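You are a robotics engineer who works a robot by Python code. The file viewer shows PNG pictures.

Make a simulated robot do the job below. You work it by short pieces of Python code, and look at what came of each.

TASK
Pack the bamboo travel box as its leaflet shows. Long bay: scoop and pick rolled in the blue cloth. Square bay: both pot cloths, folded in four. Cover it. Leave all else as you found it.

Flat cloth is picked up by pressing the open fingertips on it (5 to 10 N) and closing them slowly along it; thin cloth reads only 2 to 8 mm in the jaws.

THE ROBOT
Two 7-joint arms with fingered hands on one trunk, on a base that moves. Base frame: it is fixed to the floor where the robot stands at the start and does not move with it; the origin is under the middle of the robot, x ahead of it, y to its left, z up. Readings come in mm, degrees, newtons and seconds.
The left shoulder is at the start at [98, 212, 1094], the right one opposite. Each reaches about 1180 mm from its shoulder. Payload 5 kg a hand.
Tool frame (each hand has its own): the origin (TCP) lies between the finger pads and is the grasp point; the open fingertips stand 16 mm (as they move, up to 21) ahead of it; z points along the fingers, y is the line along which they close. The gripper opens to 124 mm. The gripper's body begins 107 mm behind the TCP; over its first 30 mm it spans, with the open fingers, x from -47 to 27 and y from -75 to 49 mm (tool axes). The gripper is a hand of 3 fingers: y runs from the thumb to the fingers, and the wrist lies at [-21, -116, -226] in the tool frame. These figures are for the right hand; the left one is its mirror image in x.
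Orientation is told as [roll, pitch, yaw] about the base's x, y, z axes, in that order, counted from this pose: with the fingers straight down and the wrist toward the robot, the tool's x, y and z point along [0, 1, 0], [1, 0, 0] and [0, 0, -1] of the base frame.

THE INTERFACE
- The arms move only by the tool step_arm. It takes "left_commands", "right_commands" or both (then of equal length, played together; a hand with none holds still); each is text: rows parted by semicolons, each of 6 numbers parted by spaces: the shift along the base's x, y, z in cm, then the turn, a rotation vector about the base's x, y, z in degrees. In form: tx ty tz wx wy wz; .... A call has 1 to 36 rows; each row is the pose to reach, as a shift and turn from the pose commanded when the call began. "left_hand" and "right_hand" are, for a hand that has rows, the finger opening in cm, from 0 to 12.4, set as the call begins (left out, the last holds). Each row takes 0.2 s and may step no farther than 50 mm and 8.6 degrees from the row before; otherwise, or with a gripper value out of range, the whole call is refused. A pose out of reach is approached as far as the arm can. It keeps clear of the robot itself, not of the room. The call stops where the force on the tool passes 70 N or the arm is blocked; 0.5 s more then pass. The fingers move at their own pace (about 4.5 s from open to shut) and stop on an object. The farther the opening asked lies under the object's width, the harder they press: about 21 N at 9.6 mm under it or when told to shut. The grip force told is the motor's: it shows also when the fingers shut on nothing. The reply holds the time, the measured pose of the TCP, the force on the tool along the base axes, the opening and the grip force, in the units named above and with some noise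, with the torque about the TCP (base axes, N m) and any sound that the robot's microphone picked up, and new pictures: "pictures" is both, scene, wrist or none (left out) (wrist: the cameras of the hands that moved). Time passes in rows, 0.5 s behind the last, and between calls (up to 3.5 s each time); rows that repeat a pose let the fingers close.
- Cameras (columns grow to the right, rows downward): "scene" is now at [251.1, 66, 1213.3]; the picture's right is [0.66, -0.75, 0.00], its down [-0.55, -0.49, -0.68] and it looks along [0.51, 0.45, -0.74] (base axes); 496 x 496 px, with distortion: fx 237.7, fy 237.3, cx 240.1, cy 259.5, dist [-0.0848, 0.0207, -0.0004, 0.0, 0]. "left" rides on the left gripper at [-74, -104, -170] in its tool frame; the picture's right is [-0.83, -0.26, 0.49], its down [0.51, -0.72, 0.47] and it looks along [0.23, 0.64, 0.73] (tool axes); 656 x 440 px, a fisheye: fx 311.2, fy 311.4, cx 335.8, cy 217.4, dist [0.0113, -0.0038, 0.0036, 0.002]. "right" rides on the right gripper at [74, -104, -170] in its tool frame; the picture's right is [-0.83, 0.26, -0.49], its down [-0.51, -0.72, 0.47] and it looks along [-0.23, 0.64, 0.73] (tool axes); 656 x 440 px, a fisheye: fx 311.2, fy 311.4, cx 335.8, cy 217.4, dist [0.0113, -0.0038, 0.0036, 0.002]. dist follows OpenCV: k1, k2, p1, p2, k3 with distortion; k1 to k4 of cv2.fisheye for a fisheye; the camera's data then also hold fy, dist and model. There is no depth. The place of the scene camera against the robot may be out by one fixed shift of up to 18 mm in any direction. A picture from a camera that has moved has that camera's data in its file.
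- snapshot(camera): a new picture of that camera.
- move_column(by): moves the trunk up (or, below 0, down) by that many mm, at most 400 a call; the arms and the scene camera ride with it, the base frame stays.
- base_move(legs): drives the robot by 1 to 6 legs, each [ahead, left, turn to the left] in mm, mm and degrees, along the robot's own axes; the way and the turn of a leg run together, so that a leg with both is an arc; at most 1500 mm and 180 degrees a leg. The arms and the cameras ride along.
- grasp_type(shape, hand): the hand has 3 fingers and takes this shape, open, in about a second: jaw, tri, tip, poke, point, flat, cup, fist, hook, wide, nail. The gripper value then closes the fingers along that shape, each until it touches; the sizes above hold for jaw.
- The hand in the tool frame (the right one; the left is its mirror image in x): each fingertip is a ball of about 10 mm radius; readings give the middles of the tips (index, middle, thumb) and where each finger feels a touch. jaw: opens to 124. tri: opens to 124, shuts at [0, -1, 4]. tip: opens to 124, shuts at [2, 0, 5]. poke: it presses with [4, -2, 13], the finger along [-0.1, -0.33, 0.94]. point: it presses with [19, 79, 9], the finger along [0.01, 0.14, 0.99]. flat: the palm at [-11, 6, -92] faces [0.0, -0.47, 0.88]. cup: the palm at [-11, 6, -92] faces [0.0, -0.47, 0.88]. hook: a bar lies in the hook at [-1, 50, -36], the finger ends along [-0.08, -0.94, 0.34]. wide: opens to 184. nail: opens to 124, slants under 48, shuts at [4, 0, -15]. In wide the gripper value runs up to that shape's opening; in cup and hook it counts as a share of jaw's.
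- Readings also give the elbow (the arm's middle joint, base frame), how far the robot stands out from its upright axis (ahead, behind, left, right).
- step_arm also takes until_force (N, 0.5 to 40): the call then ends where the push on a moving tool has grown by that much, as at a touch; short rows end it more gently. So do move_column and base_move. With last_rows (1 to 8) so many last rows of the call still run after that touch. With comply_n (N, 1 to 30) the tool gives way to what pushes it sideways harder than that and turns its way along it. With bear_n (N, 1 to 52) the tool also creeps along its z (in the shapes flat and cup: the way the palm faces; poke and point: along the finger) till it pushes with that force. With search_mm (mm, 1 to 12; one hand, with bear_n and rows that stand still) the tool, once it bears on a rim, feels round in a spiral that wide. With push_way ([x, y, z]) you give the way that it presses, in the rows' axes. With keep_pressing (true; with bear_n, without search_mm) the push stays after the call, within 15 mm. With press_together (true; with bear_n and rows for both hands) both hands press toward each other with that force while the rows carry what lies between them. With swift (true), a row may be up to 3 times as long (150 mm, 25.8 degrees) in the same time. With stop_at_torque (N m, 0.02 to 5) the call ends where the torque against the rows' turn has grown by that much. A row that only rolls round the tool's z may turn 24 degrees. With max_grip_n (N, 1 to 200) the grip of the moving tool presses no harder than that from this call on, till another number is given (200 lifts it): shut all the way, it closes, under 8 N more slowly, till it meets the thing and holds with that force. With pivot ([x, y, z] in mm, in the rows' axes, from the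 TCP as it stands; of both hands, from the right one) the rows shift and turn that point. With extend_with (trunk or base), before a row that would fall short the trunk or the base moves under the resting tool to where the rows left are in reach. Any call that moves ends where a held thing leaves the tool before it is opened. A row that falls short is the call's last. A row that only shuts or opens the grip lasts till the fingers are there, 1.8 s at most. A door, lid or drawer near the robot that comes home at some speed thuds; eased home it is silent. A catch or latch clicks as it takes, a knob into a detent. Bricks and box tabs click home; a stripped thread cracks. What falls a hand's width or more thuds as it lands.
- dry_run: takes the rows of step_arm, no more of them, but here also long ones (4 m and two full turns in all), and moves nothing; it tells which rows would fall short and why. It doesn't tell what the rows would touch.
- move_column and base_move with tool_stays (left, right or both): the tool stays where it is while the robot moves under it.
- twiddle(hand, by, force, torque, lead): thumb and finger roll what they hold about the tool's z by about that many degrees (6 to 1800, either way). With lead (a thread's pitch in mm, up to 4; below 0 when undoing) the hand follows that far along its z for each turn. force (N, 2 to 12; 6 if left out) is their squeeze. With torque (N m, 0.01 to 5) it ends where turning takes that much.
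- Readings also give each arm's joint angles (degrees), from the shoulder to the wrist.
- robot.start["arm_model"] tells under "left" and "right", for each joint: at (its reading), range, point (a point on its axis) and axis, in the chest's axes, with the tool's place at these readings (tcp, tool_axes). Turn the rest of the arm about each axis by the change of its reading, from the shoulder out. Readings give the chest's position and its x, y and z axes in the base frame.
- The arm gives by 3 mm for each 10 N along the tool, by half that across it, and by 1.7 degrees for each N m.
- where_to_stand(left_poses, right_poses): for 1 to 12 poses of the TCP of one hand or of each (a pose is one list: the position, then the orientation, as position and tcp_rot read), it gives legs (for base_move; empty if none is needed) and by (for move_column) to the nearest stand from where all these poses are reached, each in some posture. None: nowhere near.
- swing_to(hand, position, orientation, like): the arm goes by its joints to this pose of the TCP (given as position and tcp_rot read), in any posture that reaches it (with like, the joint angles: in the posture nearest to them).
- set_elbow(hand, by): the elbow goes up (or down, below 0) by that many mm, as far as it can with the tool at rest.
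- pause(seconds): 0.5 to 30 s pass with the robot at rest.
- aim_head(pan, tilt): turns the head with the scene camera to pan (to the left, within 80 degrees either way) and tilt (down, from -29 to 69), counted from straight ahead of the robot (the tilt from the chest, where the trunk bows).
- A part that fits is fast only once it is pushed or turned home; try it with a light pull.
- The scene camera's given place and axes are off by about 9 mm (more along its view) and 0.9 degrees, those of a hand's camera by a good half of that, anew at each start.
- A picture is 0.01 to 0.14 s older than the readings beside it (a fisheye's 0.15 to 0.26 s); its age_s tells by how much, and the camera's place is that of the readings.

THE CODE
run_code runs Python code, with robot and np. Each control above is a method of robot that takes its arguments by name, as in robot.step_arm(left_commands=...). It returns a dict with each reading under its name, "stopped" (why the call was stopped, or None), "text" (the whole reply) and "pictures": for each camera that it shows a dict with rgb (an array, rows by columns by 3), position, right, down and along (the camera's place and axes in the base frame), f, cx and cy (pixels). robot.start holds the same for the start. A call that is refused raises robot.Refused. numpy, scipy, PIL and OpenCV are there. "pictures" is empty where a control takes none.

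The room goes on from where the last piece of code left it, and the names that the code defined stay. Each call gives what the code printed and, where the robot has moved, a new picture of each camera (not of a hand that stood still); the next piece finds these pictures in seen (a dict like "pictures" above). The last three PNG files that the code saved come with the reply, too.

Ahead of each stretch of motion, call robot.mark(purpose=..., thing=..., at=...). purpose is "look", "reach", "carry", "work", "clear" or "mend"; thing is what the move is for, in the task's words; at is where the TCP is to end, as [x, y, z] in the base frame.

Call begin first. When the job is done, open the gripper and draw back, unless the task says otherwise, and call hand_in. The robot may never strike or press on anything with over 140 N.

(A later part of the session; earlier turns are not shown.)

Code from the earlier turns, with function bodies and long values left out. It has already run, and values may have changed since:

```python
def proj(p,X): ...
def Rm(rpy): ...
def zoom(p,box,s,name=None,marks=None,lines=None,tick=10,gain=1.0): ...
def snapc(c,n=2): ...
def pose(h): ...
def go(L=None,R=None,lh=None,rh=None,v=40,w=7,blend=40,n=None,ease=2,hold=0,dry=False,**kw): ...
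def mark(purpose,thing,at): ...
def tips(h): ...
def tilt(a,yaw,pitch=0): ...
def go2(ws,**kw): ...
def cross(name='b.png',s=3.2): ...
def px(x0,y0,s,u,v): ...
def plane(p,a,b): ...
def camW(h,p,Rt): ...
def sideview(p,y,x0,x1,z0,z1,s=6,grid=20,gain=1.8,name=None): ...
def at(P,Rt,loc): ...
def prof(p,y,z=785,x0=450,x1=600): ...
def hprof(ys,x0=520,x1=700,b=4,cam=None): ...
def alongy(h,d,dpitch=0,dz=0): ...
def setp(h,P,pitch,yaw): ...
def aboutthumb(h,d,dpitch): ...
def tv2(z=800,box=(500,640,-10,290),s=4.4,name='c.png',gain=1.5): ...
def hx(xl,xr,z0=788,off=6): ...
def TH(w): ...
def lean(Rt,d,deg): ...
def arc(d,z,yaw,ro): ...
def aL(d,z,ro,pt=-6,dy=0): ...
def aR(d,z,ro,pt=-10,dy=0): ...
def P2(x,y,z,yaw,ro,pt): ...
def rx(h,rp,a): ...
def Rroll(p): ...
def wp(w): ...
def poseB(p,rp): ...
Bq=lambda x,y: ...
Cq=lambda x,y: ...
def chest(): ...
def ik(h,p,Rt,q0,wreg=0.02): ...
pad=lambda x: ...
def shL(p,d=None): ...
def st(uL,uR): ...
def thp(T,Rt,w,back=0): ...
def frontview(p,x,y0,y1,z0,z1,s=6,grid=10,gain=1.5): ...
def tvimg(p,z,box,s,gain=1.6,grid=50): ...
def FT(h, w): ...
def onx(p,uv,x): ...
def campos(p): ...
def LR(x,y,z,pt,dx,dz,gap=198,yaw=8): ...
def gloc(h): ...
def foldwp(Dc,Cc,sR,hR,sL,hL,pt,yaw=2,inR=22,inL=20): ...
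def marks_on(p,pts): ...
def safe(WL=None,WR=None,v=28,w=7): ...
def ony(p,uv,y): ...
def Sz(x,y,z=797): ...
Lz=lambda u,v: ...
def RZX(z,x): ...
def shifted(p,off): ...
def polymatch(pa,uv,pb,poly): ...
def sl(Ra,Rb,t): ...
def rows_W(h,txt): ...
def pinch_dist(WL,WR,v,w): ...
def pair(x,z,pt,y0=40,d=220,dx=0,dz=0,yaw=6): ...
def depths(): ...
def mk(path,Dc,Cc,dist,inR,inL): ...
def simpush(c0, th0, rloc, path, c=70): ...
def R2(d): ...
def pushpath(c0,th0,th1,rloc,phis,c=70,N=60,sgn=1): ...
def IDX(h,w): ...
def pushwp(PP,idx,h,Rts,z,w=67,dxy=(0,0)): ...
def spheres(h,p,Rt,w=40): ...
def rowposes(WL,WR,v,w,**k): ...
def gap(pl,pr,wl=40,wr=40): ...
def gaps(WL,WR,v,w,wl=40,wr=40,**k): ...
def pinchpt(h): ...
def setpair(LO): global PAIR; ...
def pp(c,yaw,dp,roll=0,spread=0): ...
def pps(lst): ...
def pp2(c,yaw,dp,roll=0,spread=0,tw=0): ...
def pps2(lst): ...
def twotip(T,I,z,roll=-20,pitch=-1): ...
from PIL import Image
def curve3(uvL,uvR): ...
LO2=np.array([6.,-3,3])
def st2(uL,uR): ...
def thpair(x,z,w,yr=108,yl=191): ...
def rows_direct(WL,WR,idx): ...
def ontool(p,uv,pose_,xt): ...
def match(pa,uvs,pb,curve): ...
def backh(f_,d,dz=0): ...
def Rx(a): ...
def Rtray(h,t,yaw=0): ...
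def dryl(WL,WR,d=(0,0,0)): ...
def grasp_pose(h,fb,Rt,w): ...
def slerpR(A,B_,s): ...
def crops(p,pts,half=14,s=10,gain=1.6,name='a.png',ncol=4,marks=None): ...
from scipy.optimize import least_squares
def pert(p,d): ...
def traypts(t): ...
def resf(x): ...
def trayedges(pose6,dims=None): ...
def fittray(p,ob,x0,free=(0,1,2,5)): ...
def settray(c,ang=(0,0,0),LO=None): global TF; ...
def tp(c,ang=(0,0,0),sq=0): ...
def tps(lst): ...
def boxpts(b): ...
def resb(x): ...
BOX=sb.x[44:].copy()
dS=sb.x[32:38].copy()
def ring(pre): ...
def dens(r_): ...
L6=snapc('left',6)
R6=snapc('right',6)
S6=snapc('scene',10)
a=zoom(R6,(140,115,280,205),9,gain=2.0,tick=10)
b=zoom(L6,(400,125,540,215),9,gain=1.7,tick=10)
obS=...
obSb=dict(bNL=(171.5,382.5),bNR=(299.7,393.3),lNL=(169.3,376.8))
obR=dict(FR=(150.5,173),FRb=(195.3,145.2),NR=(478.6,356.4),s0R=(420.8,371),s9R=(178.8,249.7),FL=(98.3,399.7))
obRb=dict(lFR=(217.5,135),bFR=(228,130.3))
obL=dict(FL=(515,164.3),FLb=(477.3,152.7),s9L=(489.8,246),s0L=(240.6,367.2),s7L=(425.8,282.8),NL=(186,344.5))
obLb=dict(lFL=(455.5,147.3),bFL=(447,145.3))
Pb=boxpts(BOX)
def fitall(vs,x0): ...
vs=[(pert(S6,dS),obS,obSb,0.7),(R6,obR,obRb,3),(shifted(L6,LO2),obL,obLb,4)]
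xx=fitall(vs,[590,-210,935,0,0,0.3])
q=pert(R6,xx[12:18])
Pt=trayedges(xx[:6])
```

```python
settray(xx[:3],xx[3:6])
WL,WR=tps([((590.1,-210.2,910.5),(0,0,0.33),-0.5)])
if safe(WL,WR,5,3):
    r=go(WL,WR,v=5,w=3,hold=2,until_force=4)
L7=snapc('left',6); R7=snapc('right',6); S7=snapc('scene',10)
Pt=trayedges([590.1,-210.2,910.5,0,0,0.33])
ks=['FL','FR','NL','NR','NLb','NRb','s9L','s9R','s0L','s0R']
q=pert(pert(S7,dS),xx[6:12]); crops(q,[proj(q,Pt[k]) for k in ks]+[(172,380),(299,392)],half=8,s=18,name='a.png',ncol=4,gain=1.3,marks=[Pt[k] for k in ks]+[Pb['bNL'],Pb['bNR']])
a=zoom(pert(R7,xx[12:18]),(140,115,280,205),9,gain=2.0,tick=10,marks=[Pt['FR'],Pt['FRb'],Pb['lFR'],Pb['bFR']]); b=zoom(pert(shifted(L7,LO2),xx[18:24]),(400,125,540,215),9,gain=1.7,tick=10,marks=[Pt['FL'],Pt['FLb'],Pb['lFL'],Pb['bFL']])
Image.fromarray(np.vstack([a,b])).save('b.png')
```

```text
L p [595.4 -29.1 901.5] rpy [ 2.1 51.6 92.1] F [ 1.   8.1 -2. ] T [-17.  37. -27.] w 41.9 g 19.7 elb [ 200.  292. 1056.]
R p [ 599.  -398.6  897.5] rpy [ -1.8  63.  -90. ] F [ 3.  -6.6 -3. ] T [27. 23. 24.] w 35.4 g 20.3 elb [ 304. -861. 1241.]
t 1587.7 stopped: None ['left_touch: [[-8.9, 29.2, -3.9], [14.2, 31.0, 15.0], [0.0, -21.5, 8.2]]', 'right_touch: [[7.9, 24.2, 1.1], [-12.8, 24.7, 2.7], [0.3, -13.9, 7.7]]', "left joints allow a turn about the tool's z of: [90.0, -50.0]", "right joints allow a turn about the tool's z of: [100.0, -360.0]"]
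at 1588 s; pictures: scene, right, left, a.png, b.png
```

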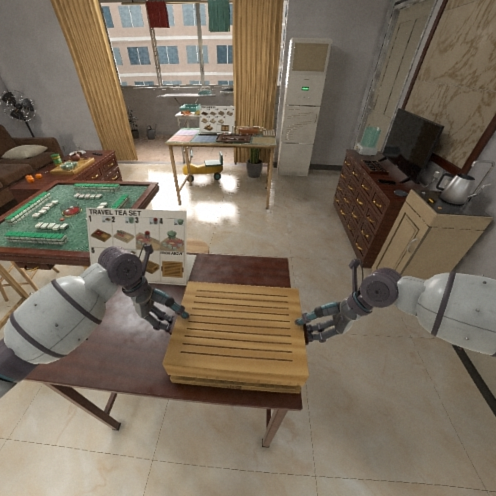

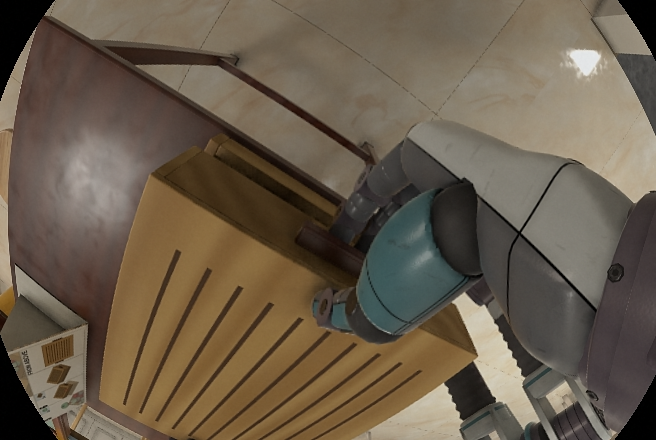

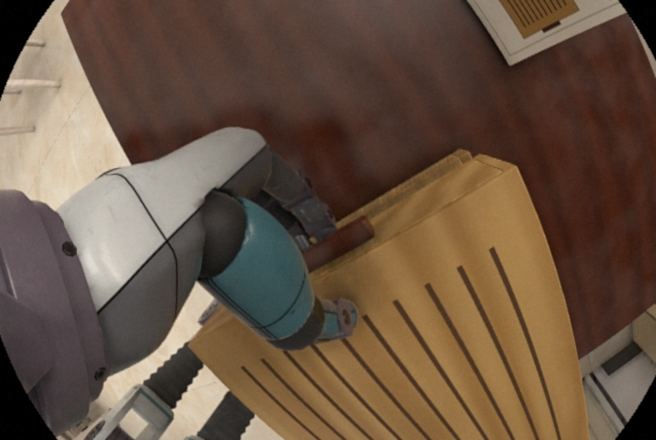

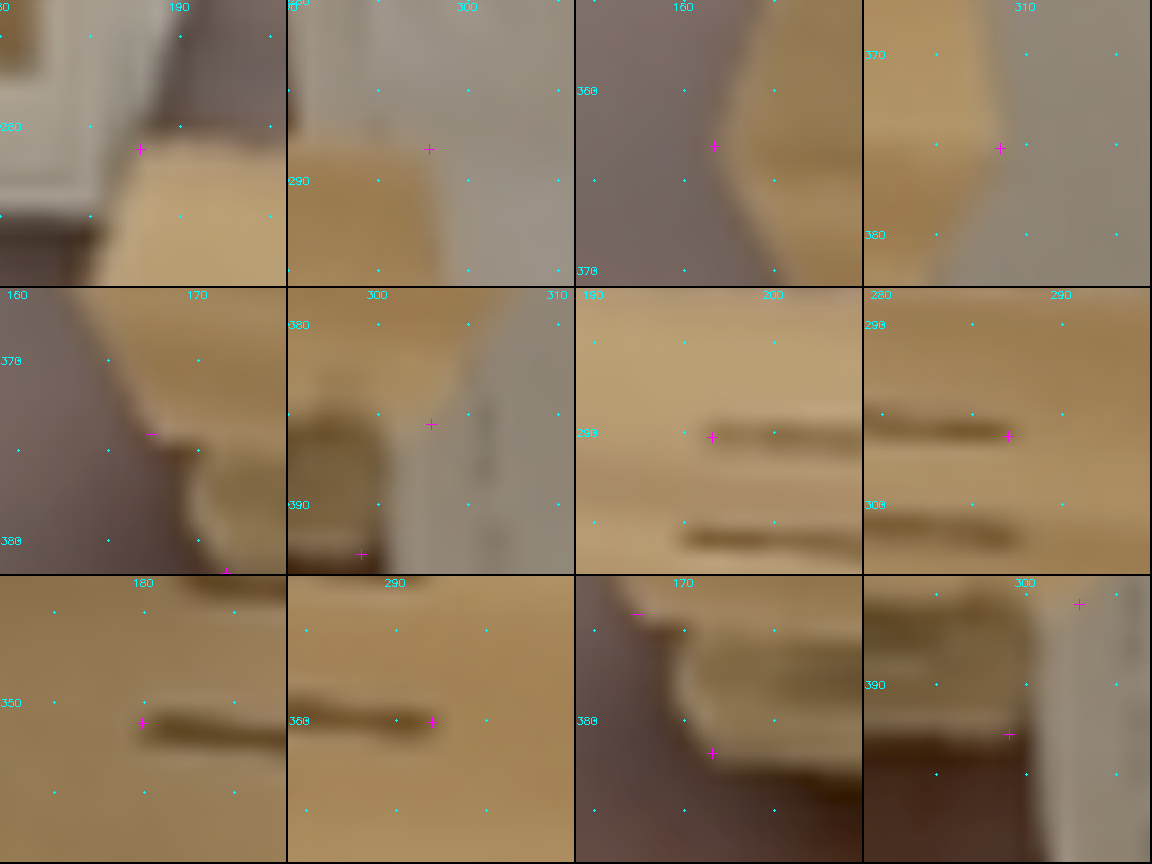

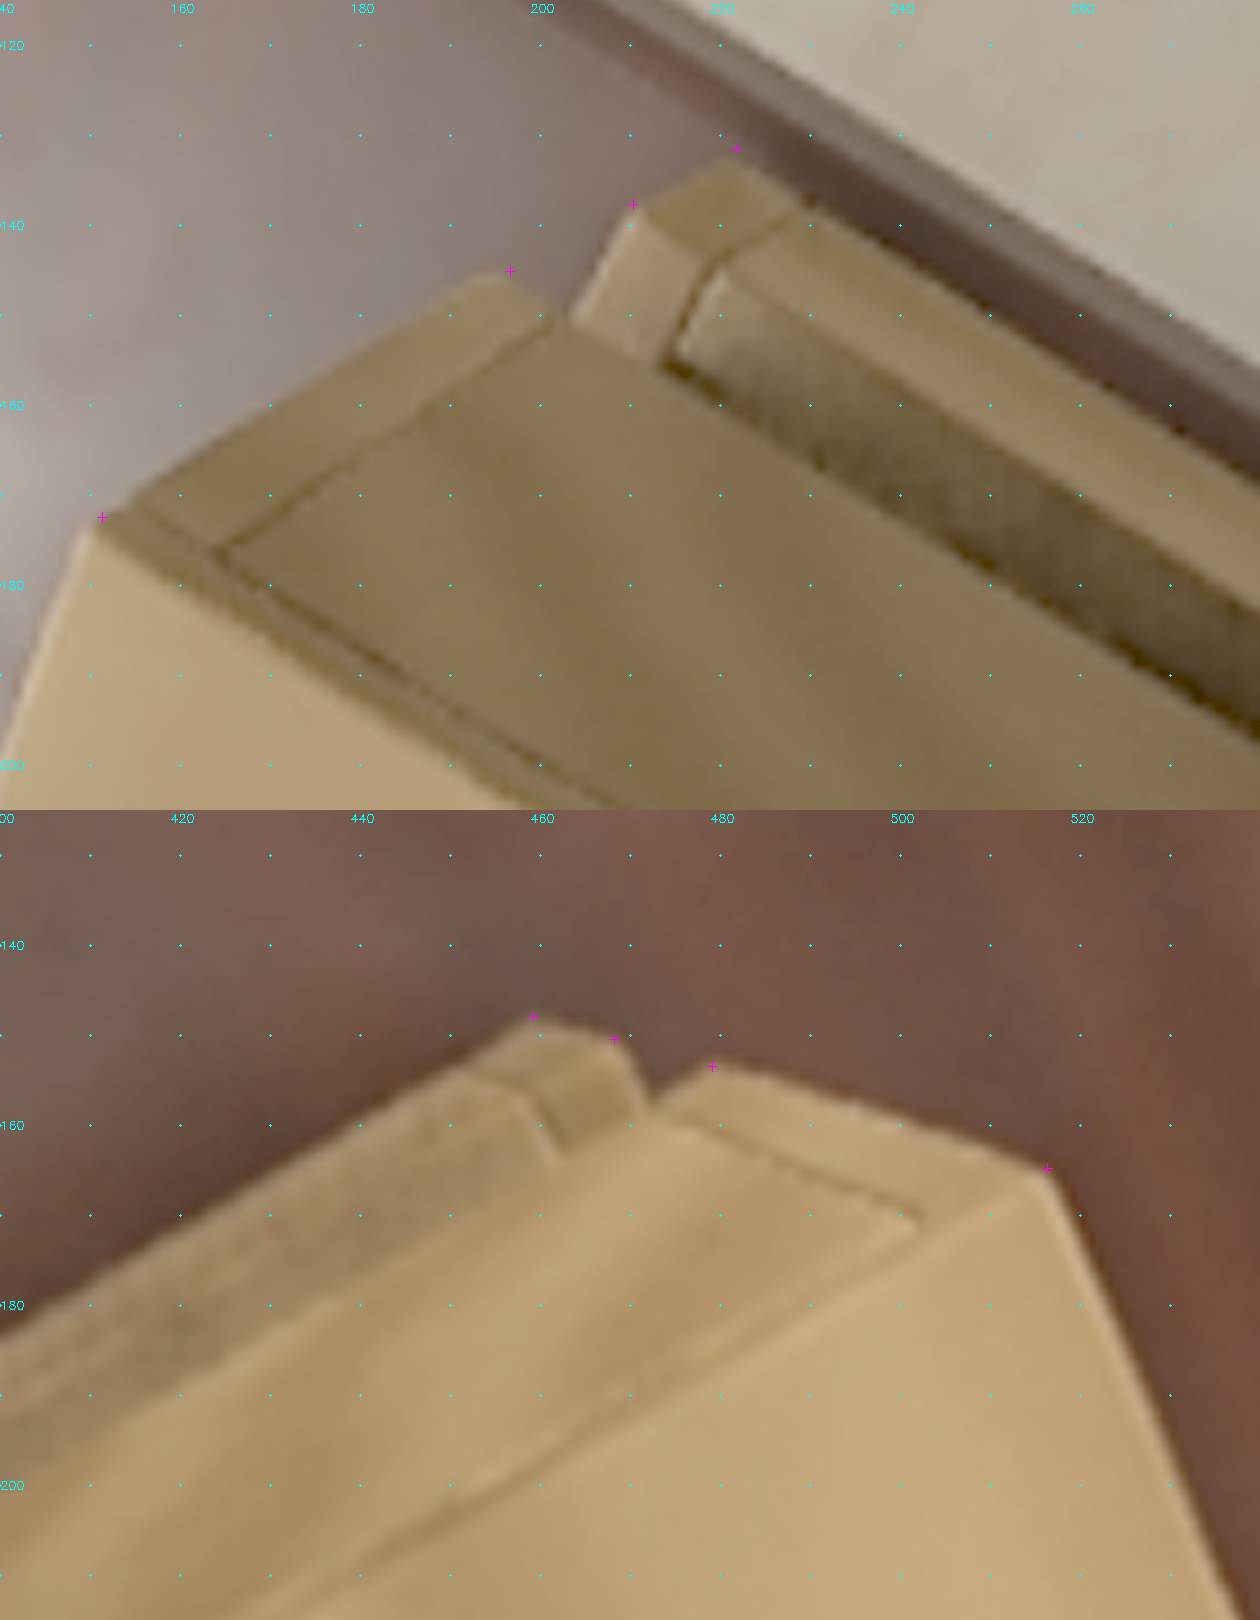

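```python
pl,Rl_=pose('left'); pr,Rr_=pose('right')
r=go([(pl+[0,0,-32],Rl_)],[(pr+[0,0,-32],Rr_)],v=3,ease=1,until_force=4)
print('down',pl[2]-pose('left')[0][2],pr[2]-pose('right')[0][2])
L8=snapc('left',4); R8=snapc('right',4); S8=snapc('scene',8)
a=zoom(R8,(140,115,280,205),7,gain=2.0,tick=0); b=zoom(L8,(400,125,540,215),7,gain=1.7,tick=0)
Image.fromarray(np.vstack([a,b])).save('b.png')
zoom(S8,(140,270,340,410),6.5,name='a.png',gain=1.3,tick=0)
```

```text
L p [595.5 -28.1 873.5] rpy [ 2.3 51.8 92.1] F [ 1.3  6.  -0.8] T [-24.  39. -28.] w 41.5 g 20.1 elb [ 193.  288. 1049.]
R p [ 599.3 -398.7  870. ] rpy [ -1.8  63.1 -89.8] F [ 2.5 -4.  -2.5] T [17. 18. 25.] w 35.7 g 20.2 elb [ 305. -855. 1228.]
t 1590.7 stopped: stopped in row 12 (right hand): the force on the tool changed by as much as was asked; the commanded pose now lies on the row's line, as far along as the tool got ['left_touch: [[-9.1, 29.7, -2.3], [13.6, 29.3, 15.2], [-0.4, -22.3, 8.0]]', 'right_touch: [[7.8, 23.8, 0.8], [-14.2, 25.2, 4.0], [0.7, -13.9, 6.9]]', "left joints allow a turn about the tool's z of: [90.0, -60.0]", "right joints allow a turn about the tool's z of: [100.0, -360.0]", "stopped in row 12 (right hand): the force on the tool changed by as much as was asked; the commanded pose now lies on the row's line, as far along as the tool got"]
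down 28.0 27.5
at 1591 s; pictures: scene, right, left, b.png, a.png
```

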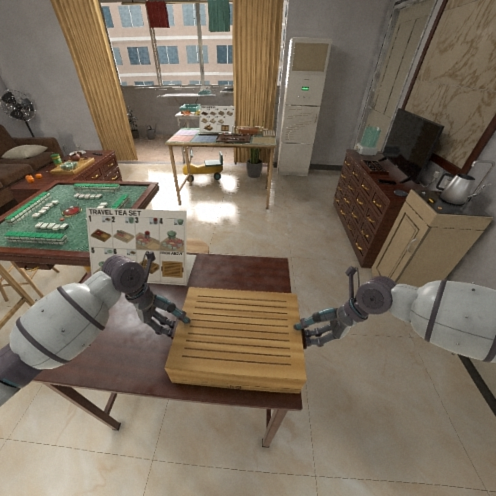

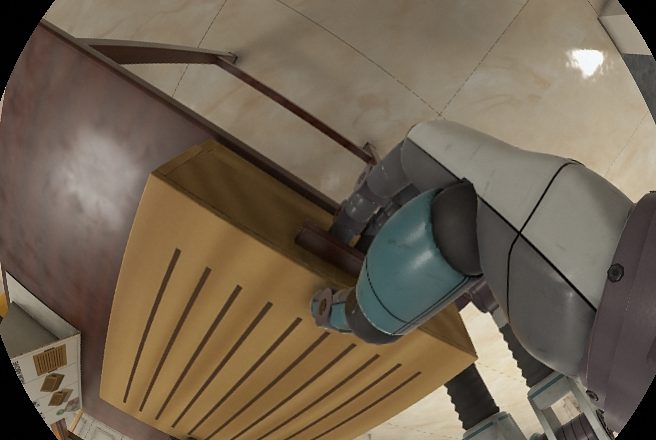

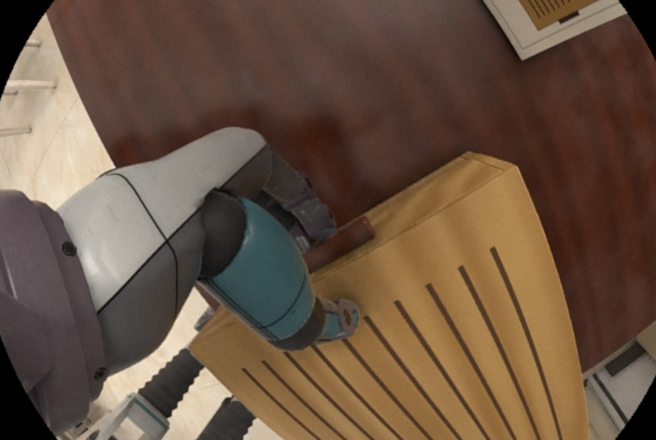

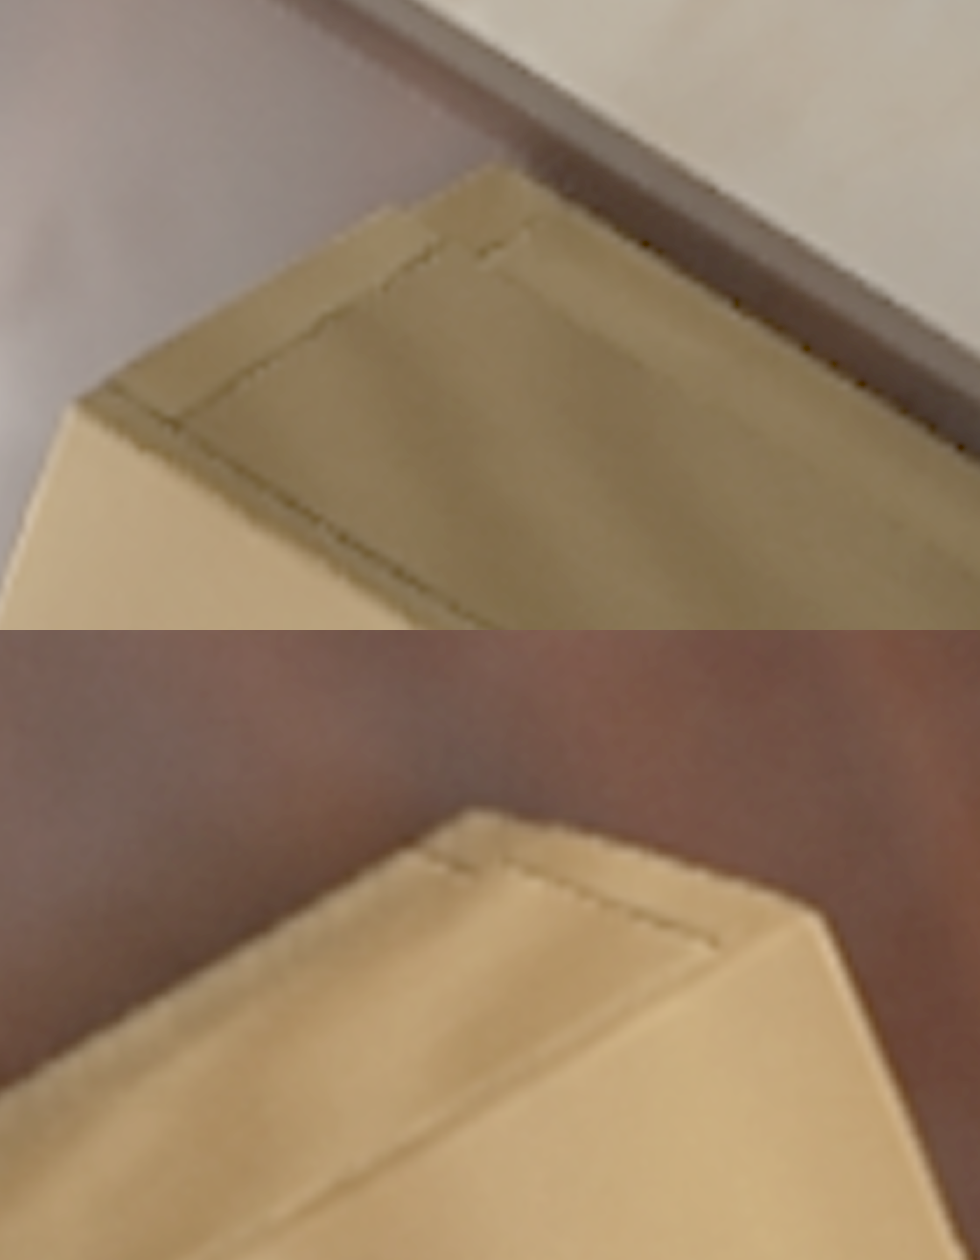

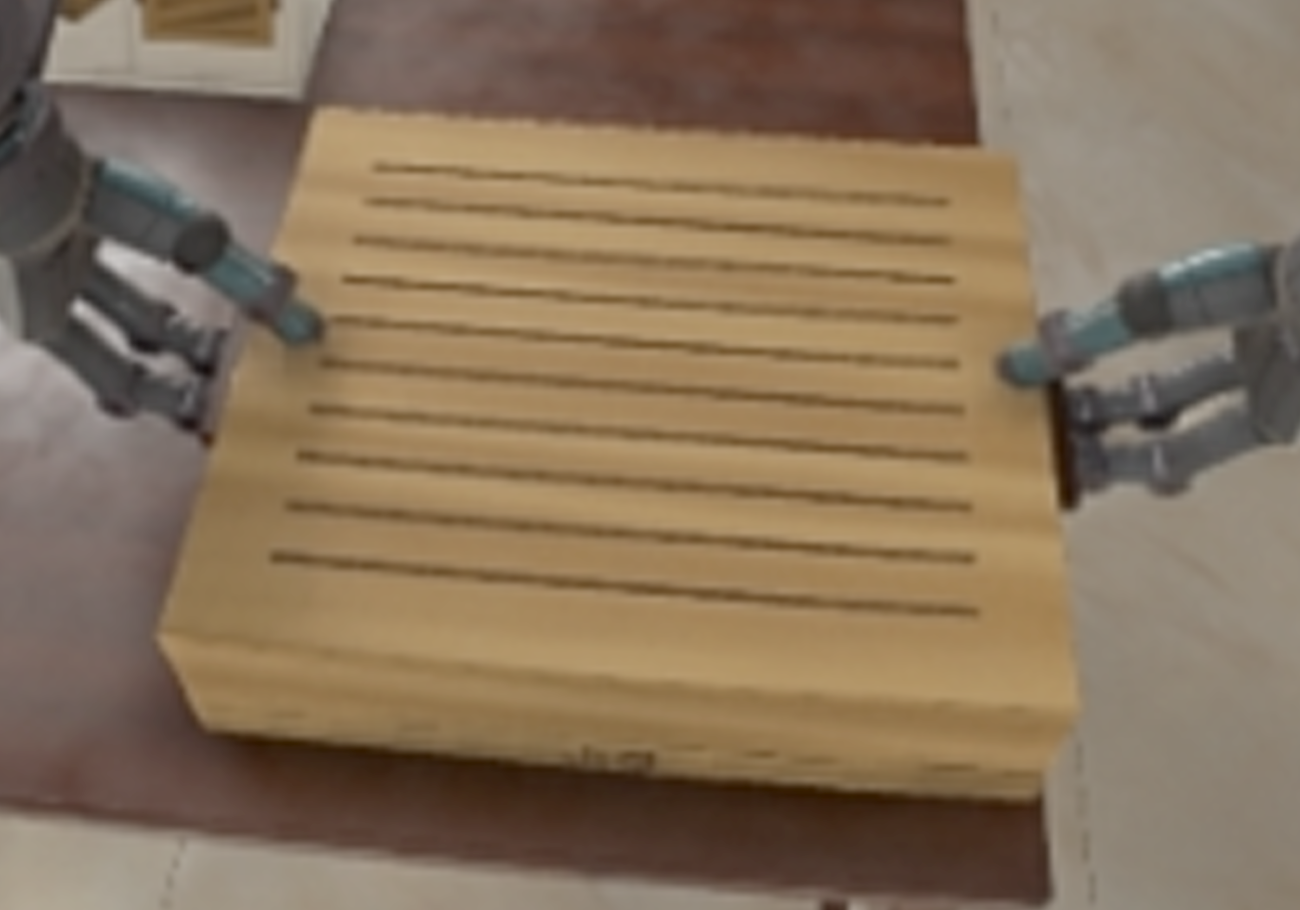

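```python
pl,Rl_=pose('left'); pr,Rr_=pose('right')
mark('work','tea tray (cover)',pr+[0,0,-3])
r=go([(pl+[0,0.3,-3],Rl_)],[(pr+[0,-0.3,-3],Rr_)],n=3,ease=1,hold=2)
print('down',pl[2]-pose('left')[0][2],pr[2]-pose('right')[0][2])
```

```text
L p [595.9 -28.4 873. ] rpy [ 1.8 51.7 91.9] F [1.2 8.5 6.4] T [-32.  42. -31.] w 41.9 g 20.2 elb [ 193.  287. 1048.]
R p [ 598.8 -399.1  868.9] rpy [ -1.8  63.1 -89.8] F [ 2.9 -7.   3.3] T [20. 21. 25.] w 35.9 g 20.3 elb [ 305. -855. 1227.]
t 1592.0 stopped: None ['left_touch: [[-8.7, 28.0, -3.5], [15.9, 29.4, 15.2], [-0.5, -22.8, 8.5]]', 'right_touch: [[8.0, 22.5, 1.0], [-13.5, 24.8, 5.2], [1.0, -14.5, 6.1]]', "left joints allow a turn about the tool's z of: [90.0, -60.0]", "right joints allow a turn about the tool's z of: [100.0, -360.0]"]
down 0.5 1.1000000000000227
at 1592 s; pictures: scene
```

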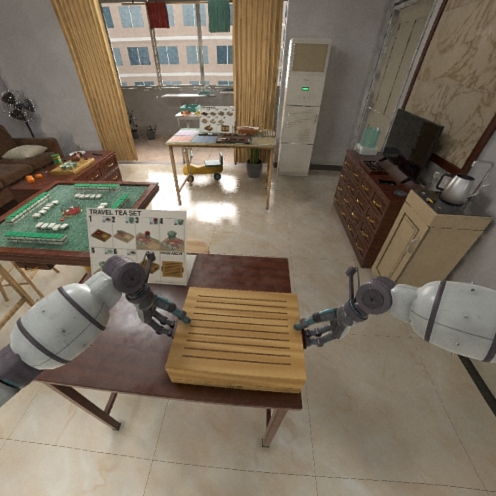

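```python
pl,Rl_=pose('left'); pr,Rr_=pose('right')
mark('clear','tea tray (cover)',[430,-520,1000])
r=go([(pl+[0,3,0],Rl_)],[(pr+[0,-3,0],Rr_)],lh=66,rh=62,n=3,ease=1,hold=2)
print(tips('left').round(),tips('right').round())
if r['left_gripper_width']>58 and r['right_gripper_width']>54:
    pl,Rl_=pose('left'); pr,Rr_=pose('right')
    WL=[(pl+[0,32,12],Rl_),(pl+[-50,85,70],slerpR(Rl_,Rm([0,-25,-10]),0.2)),([430,110,1000],slerpR(Rl_,Rm([0,-25,-10]),0.7))]
    WR=[(pr+[0,-32,10],Rr_),(pr+[-50,-85,70],slerpR(Rr_,Rm([0,-25,10]),0.2)),([430,-530,1000],slerpR(Rr_,Rm([0,-25,10]),0.7))]
    v=[12,28,35]
    if safe(WL,WR,v,6):
        r=go(WL,WR,v=v,w=6,blend=15)
L9=snapc('left',5); R9=snapc('right',5); S9=snapc('scene',10)
Pt=trayedges([590.1,-210.2,881.6,0,0,0.33])
zoom(pert(S9,dS),(140,270,340,410),6.5,name='a.png',gain=1.3,tick=0,marks=[Pt[k] for k in ('FL','FR','NL','NR')]+[Pb['bNL'],Pb['bNR']])
```

```text
L p [596.5 -27.9 871.4] rpy [ 1.6 51.3 92. ] F [1.8 0.2 1.1] T [ -3.  31. -17.] w 65.5 g 0.0 elb [ 192.  287. 1048.]
R p [ 598.4 -399.4  867. ] rpy [ -2.6  62.6 -90.5] F [ 2.4  1.4 -1.1] T [-11.  34.  20.] w 62.8 g 0.0 elb [ 306. -855. 1227.]
t 1594.2 stopped: None ["left joints allow a turn about the tool's z of: [90.0, -60.0]", "right joints allow a turn about the tool's z of: [100.0, -360.0]"]
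[[604.  -4. 835.]
 [580.  -4. 836.]
 [598. -58. 906.]] [[ 607. -413.  828.]
 [ 583. -414.  828.]
 [ 598. -377.  903.]]
NOT OK: left hand would fall short: row 18, 19, 20 (row 18: joint 4 at its end (1 is at the shoulder); short by 15.0 mm and 6.0 degrees; the last pose is in reach with the trunk moved by -450.0 mm; with extend_with the robot looks for a place from which the rows are in reach)
right hand would fall short: row 16, 17, 18, 19, 20 (row 16: joint 4 at its end (1 is at the shoulder); short by 4.0 mm and 2.0 deg
at 1594 s; pictures: scene, right, left, a.png
```

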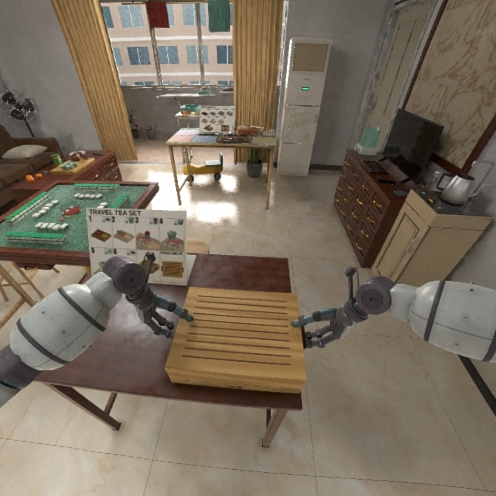

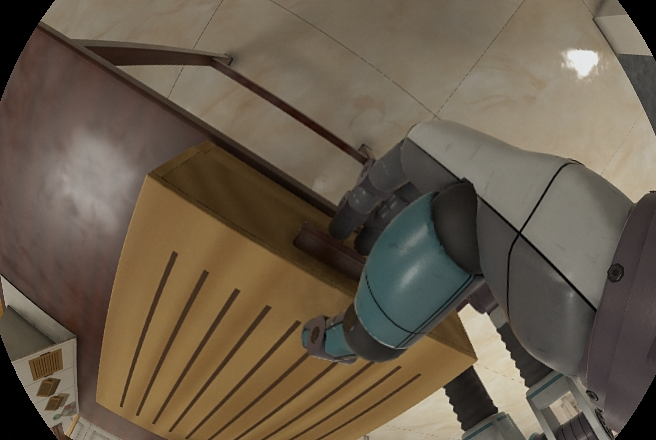

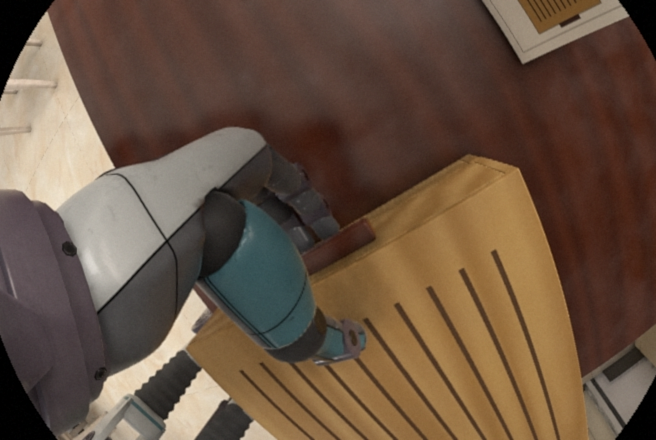

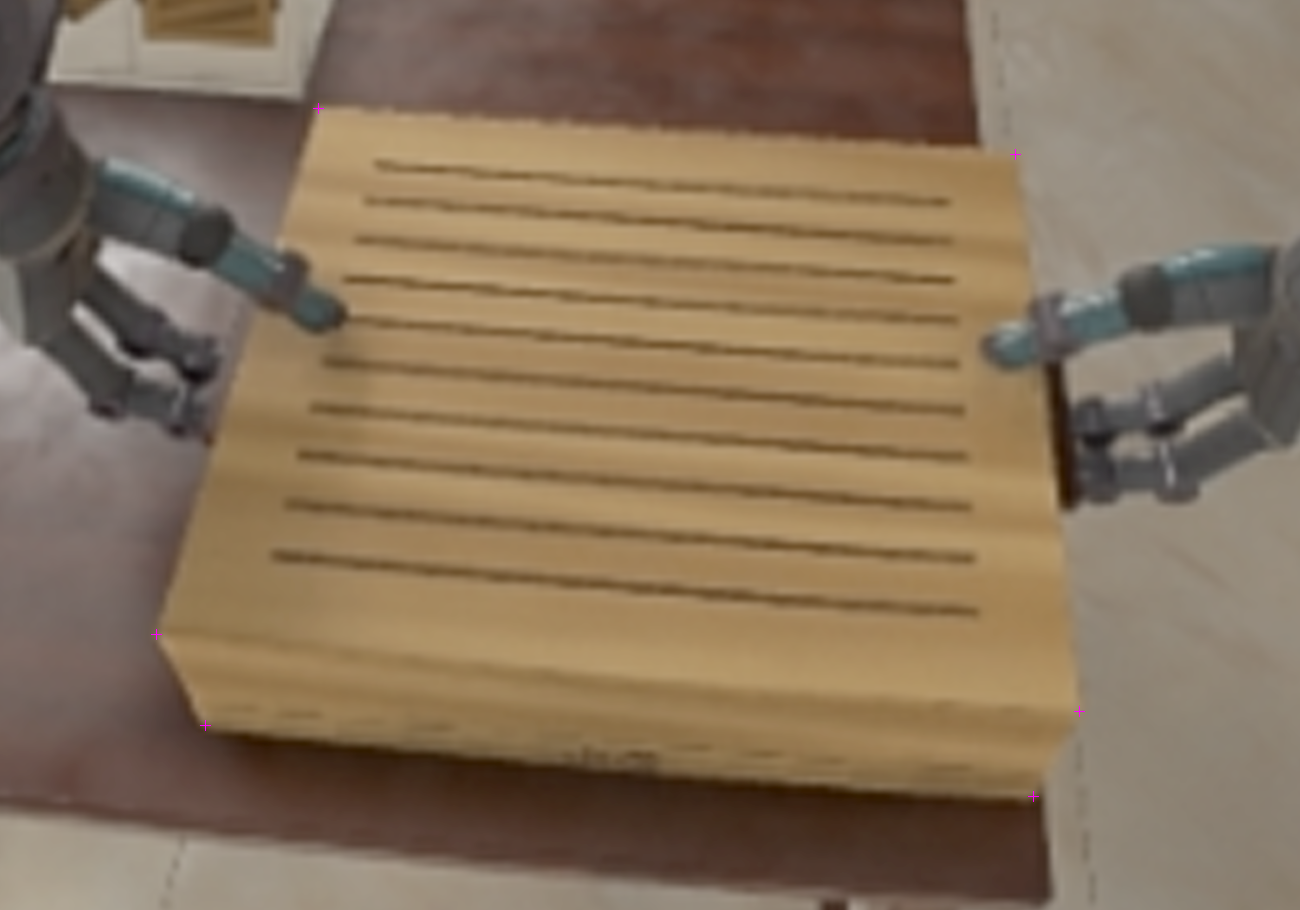

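```python
pl,Rl_=pose('left'); pr,Rr_=pose('right')
WL=[(pl+[0,32,12],Rl_),([545,170,945],slerpR(Rl_,Rm([0,-25,-10]),0.4))]
WR=[(pr+[0,-32,10],Rr_),([545,-600,935],slerpR(Rr_,Rm([0,-25,10]),0.4))]
v=[12,28]
if safe(WL,WR,v,6):
    mark('clear','tea tray (cover)',WR[-1][0])
    r=go(WL,WR,v=v,w=6,blend=15)
L9=snapc('left',5); R9=snapc('right',5); S9=snapc('scene',10)
zoom(pert(S9,dS),(60,190,360,430),4.3,name='a.png',gain=1.3,tick=0,marks=[Pt[k] for k in ('FL','FR','NL','NR')]+[Pb['bNL'],Pb['bNR']])
```

```text
L p [544.8 169.2 944.5] rpy [-18.3  21.4  44.8] F [1.1 0.4 0.8] T [-6. 25. -6.] w 65.5 g 0.1 elb [  81.  427. 1272.]
R p [ 545.7 -599.8  934.6] rpy [ 21.5  27.6 -40.4] F [ 1.6  1.3 -0.5] T [-20.  24.  -2.] w 62.8 g 0.1 elb [ 154. -935. 1328.]
t 1597.5 stopped: None ["left joints allow a turn about the tool's z of: [360.0, -100.0]", "right joints allow a turn about the tool's z of: [100.0, -40.0]"]
at 1598 s; pictures: scene, right, left, a.png
```

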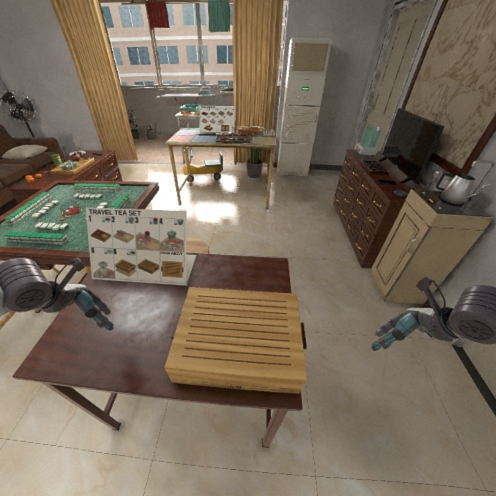

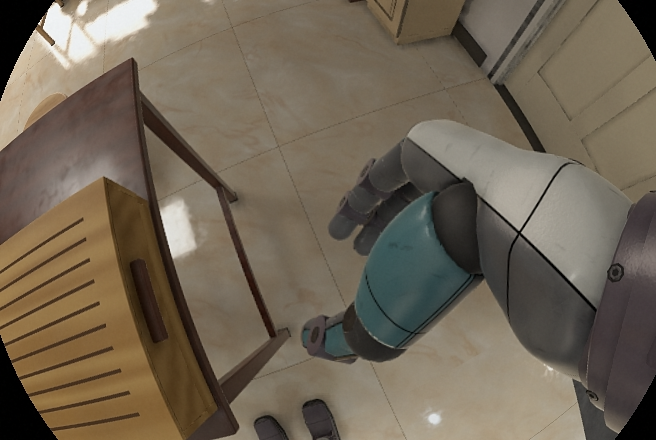

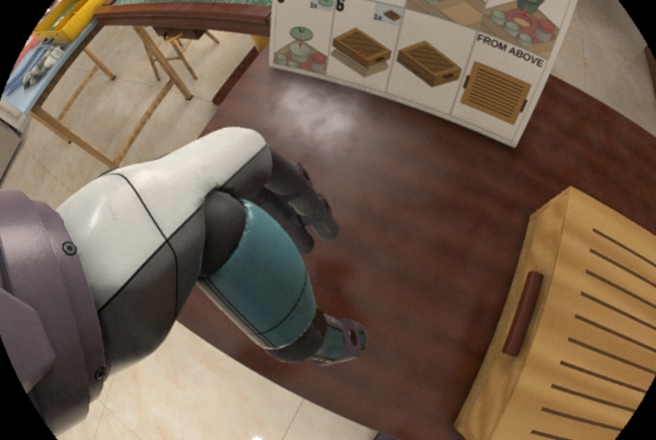

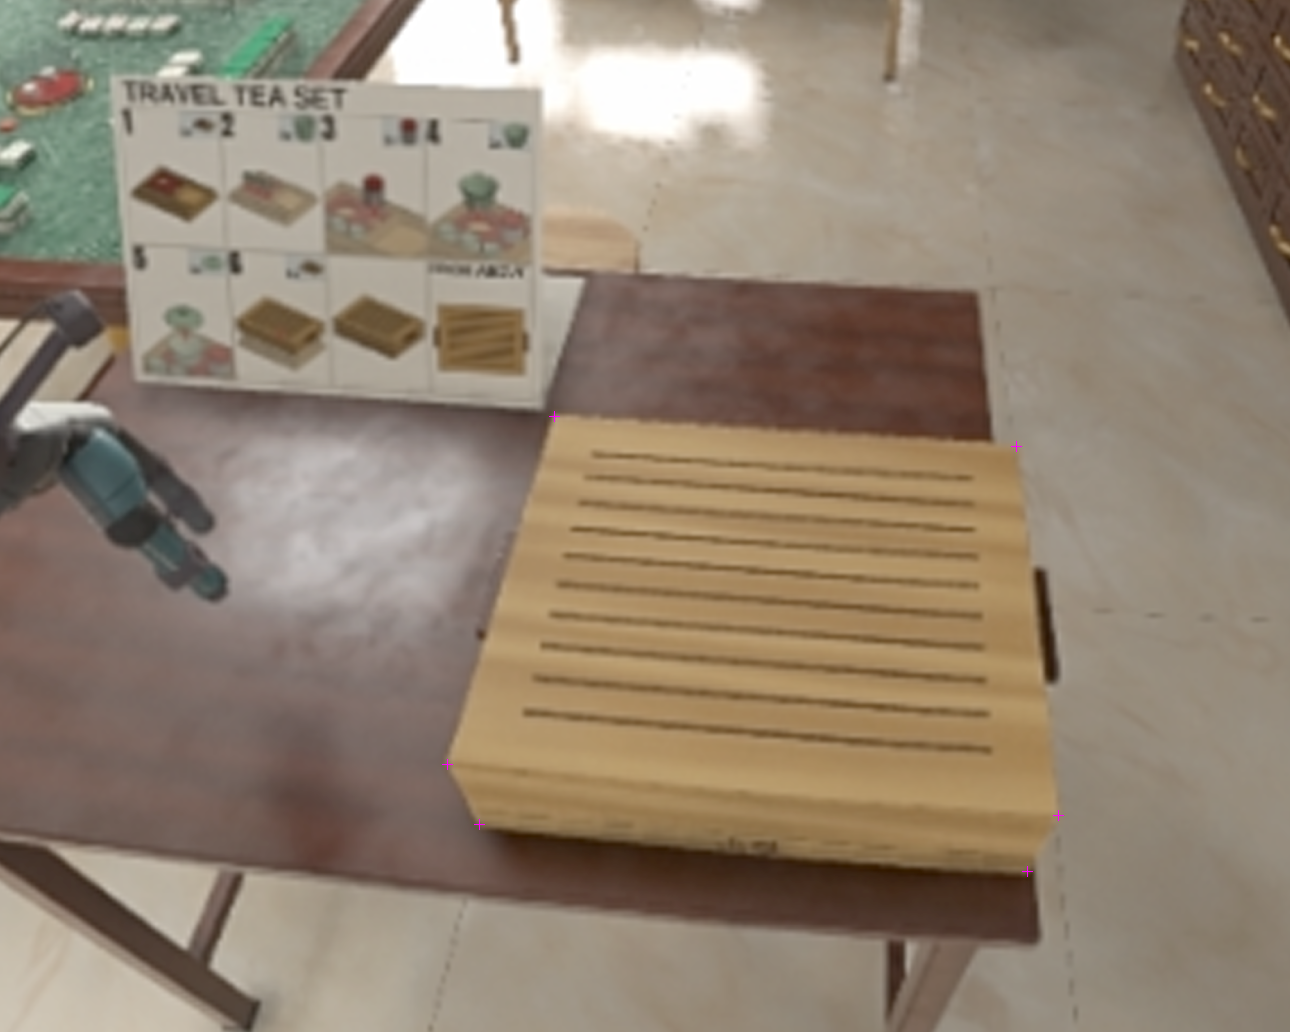

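Request:
hand_in()

```text
Handed in.
```

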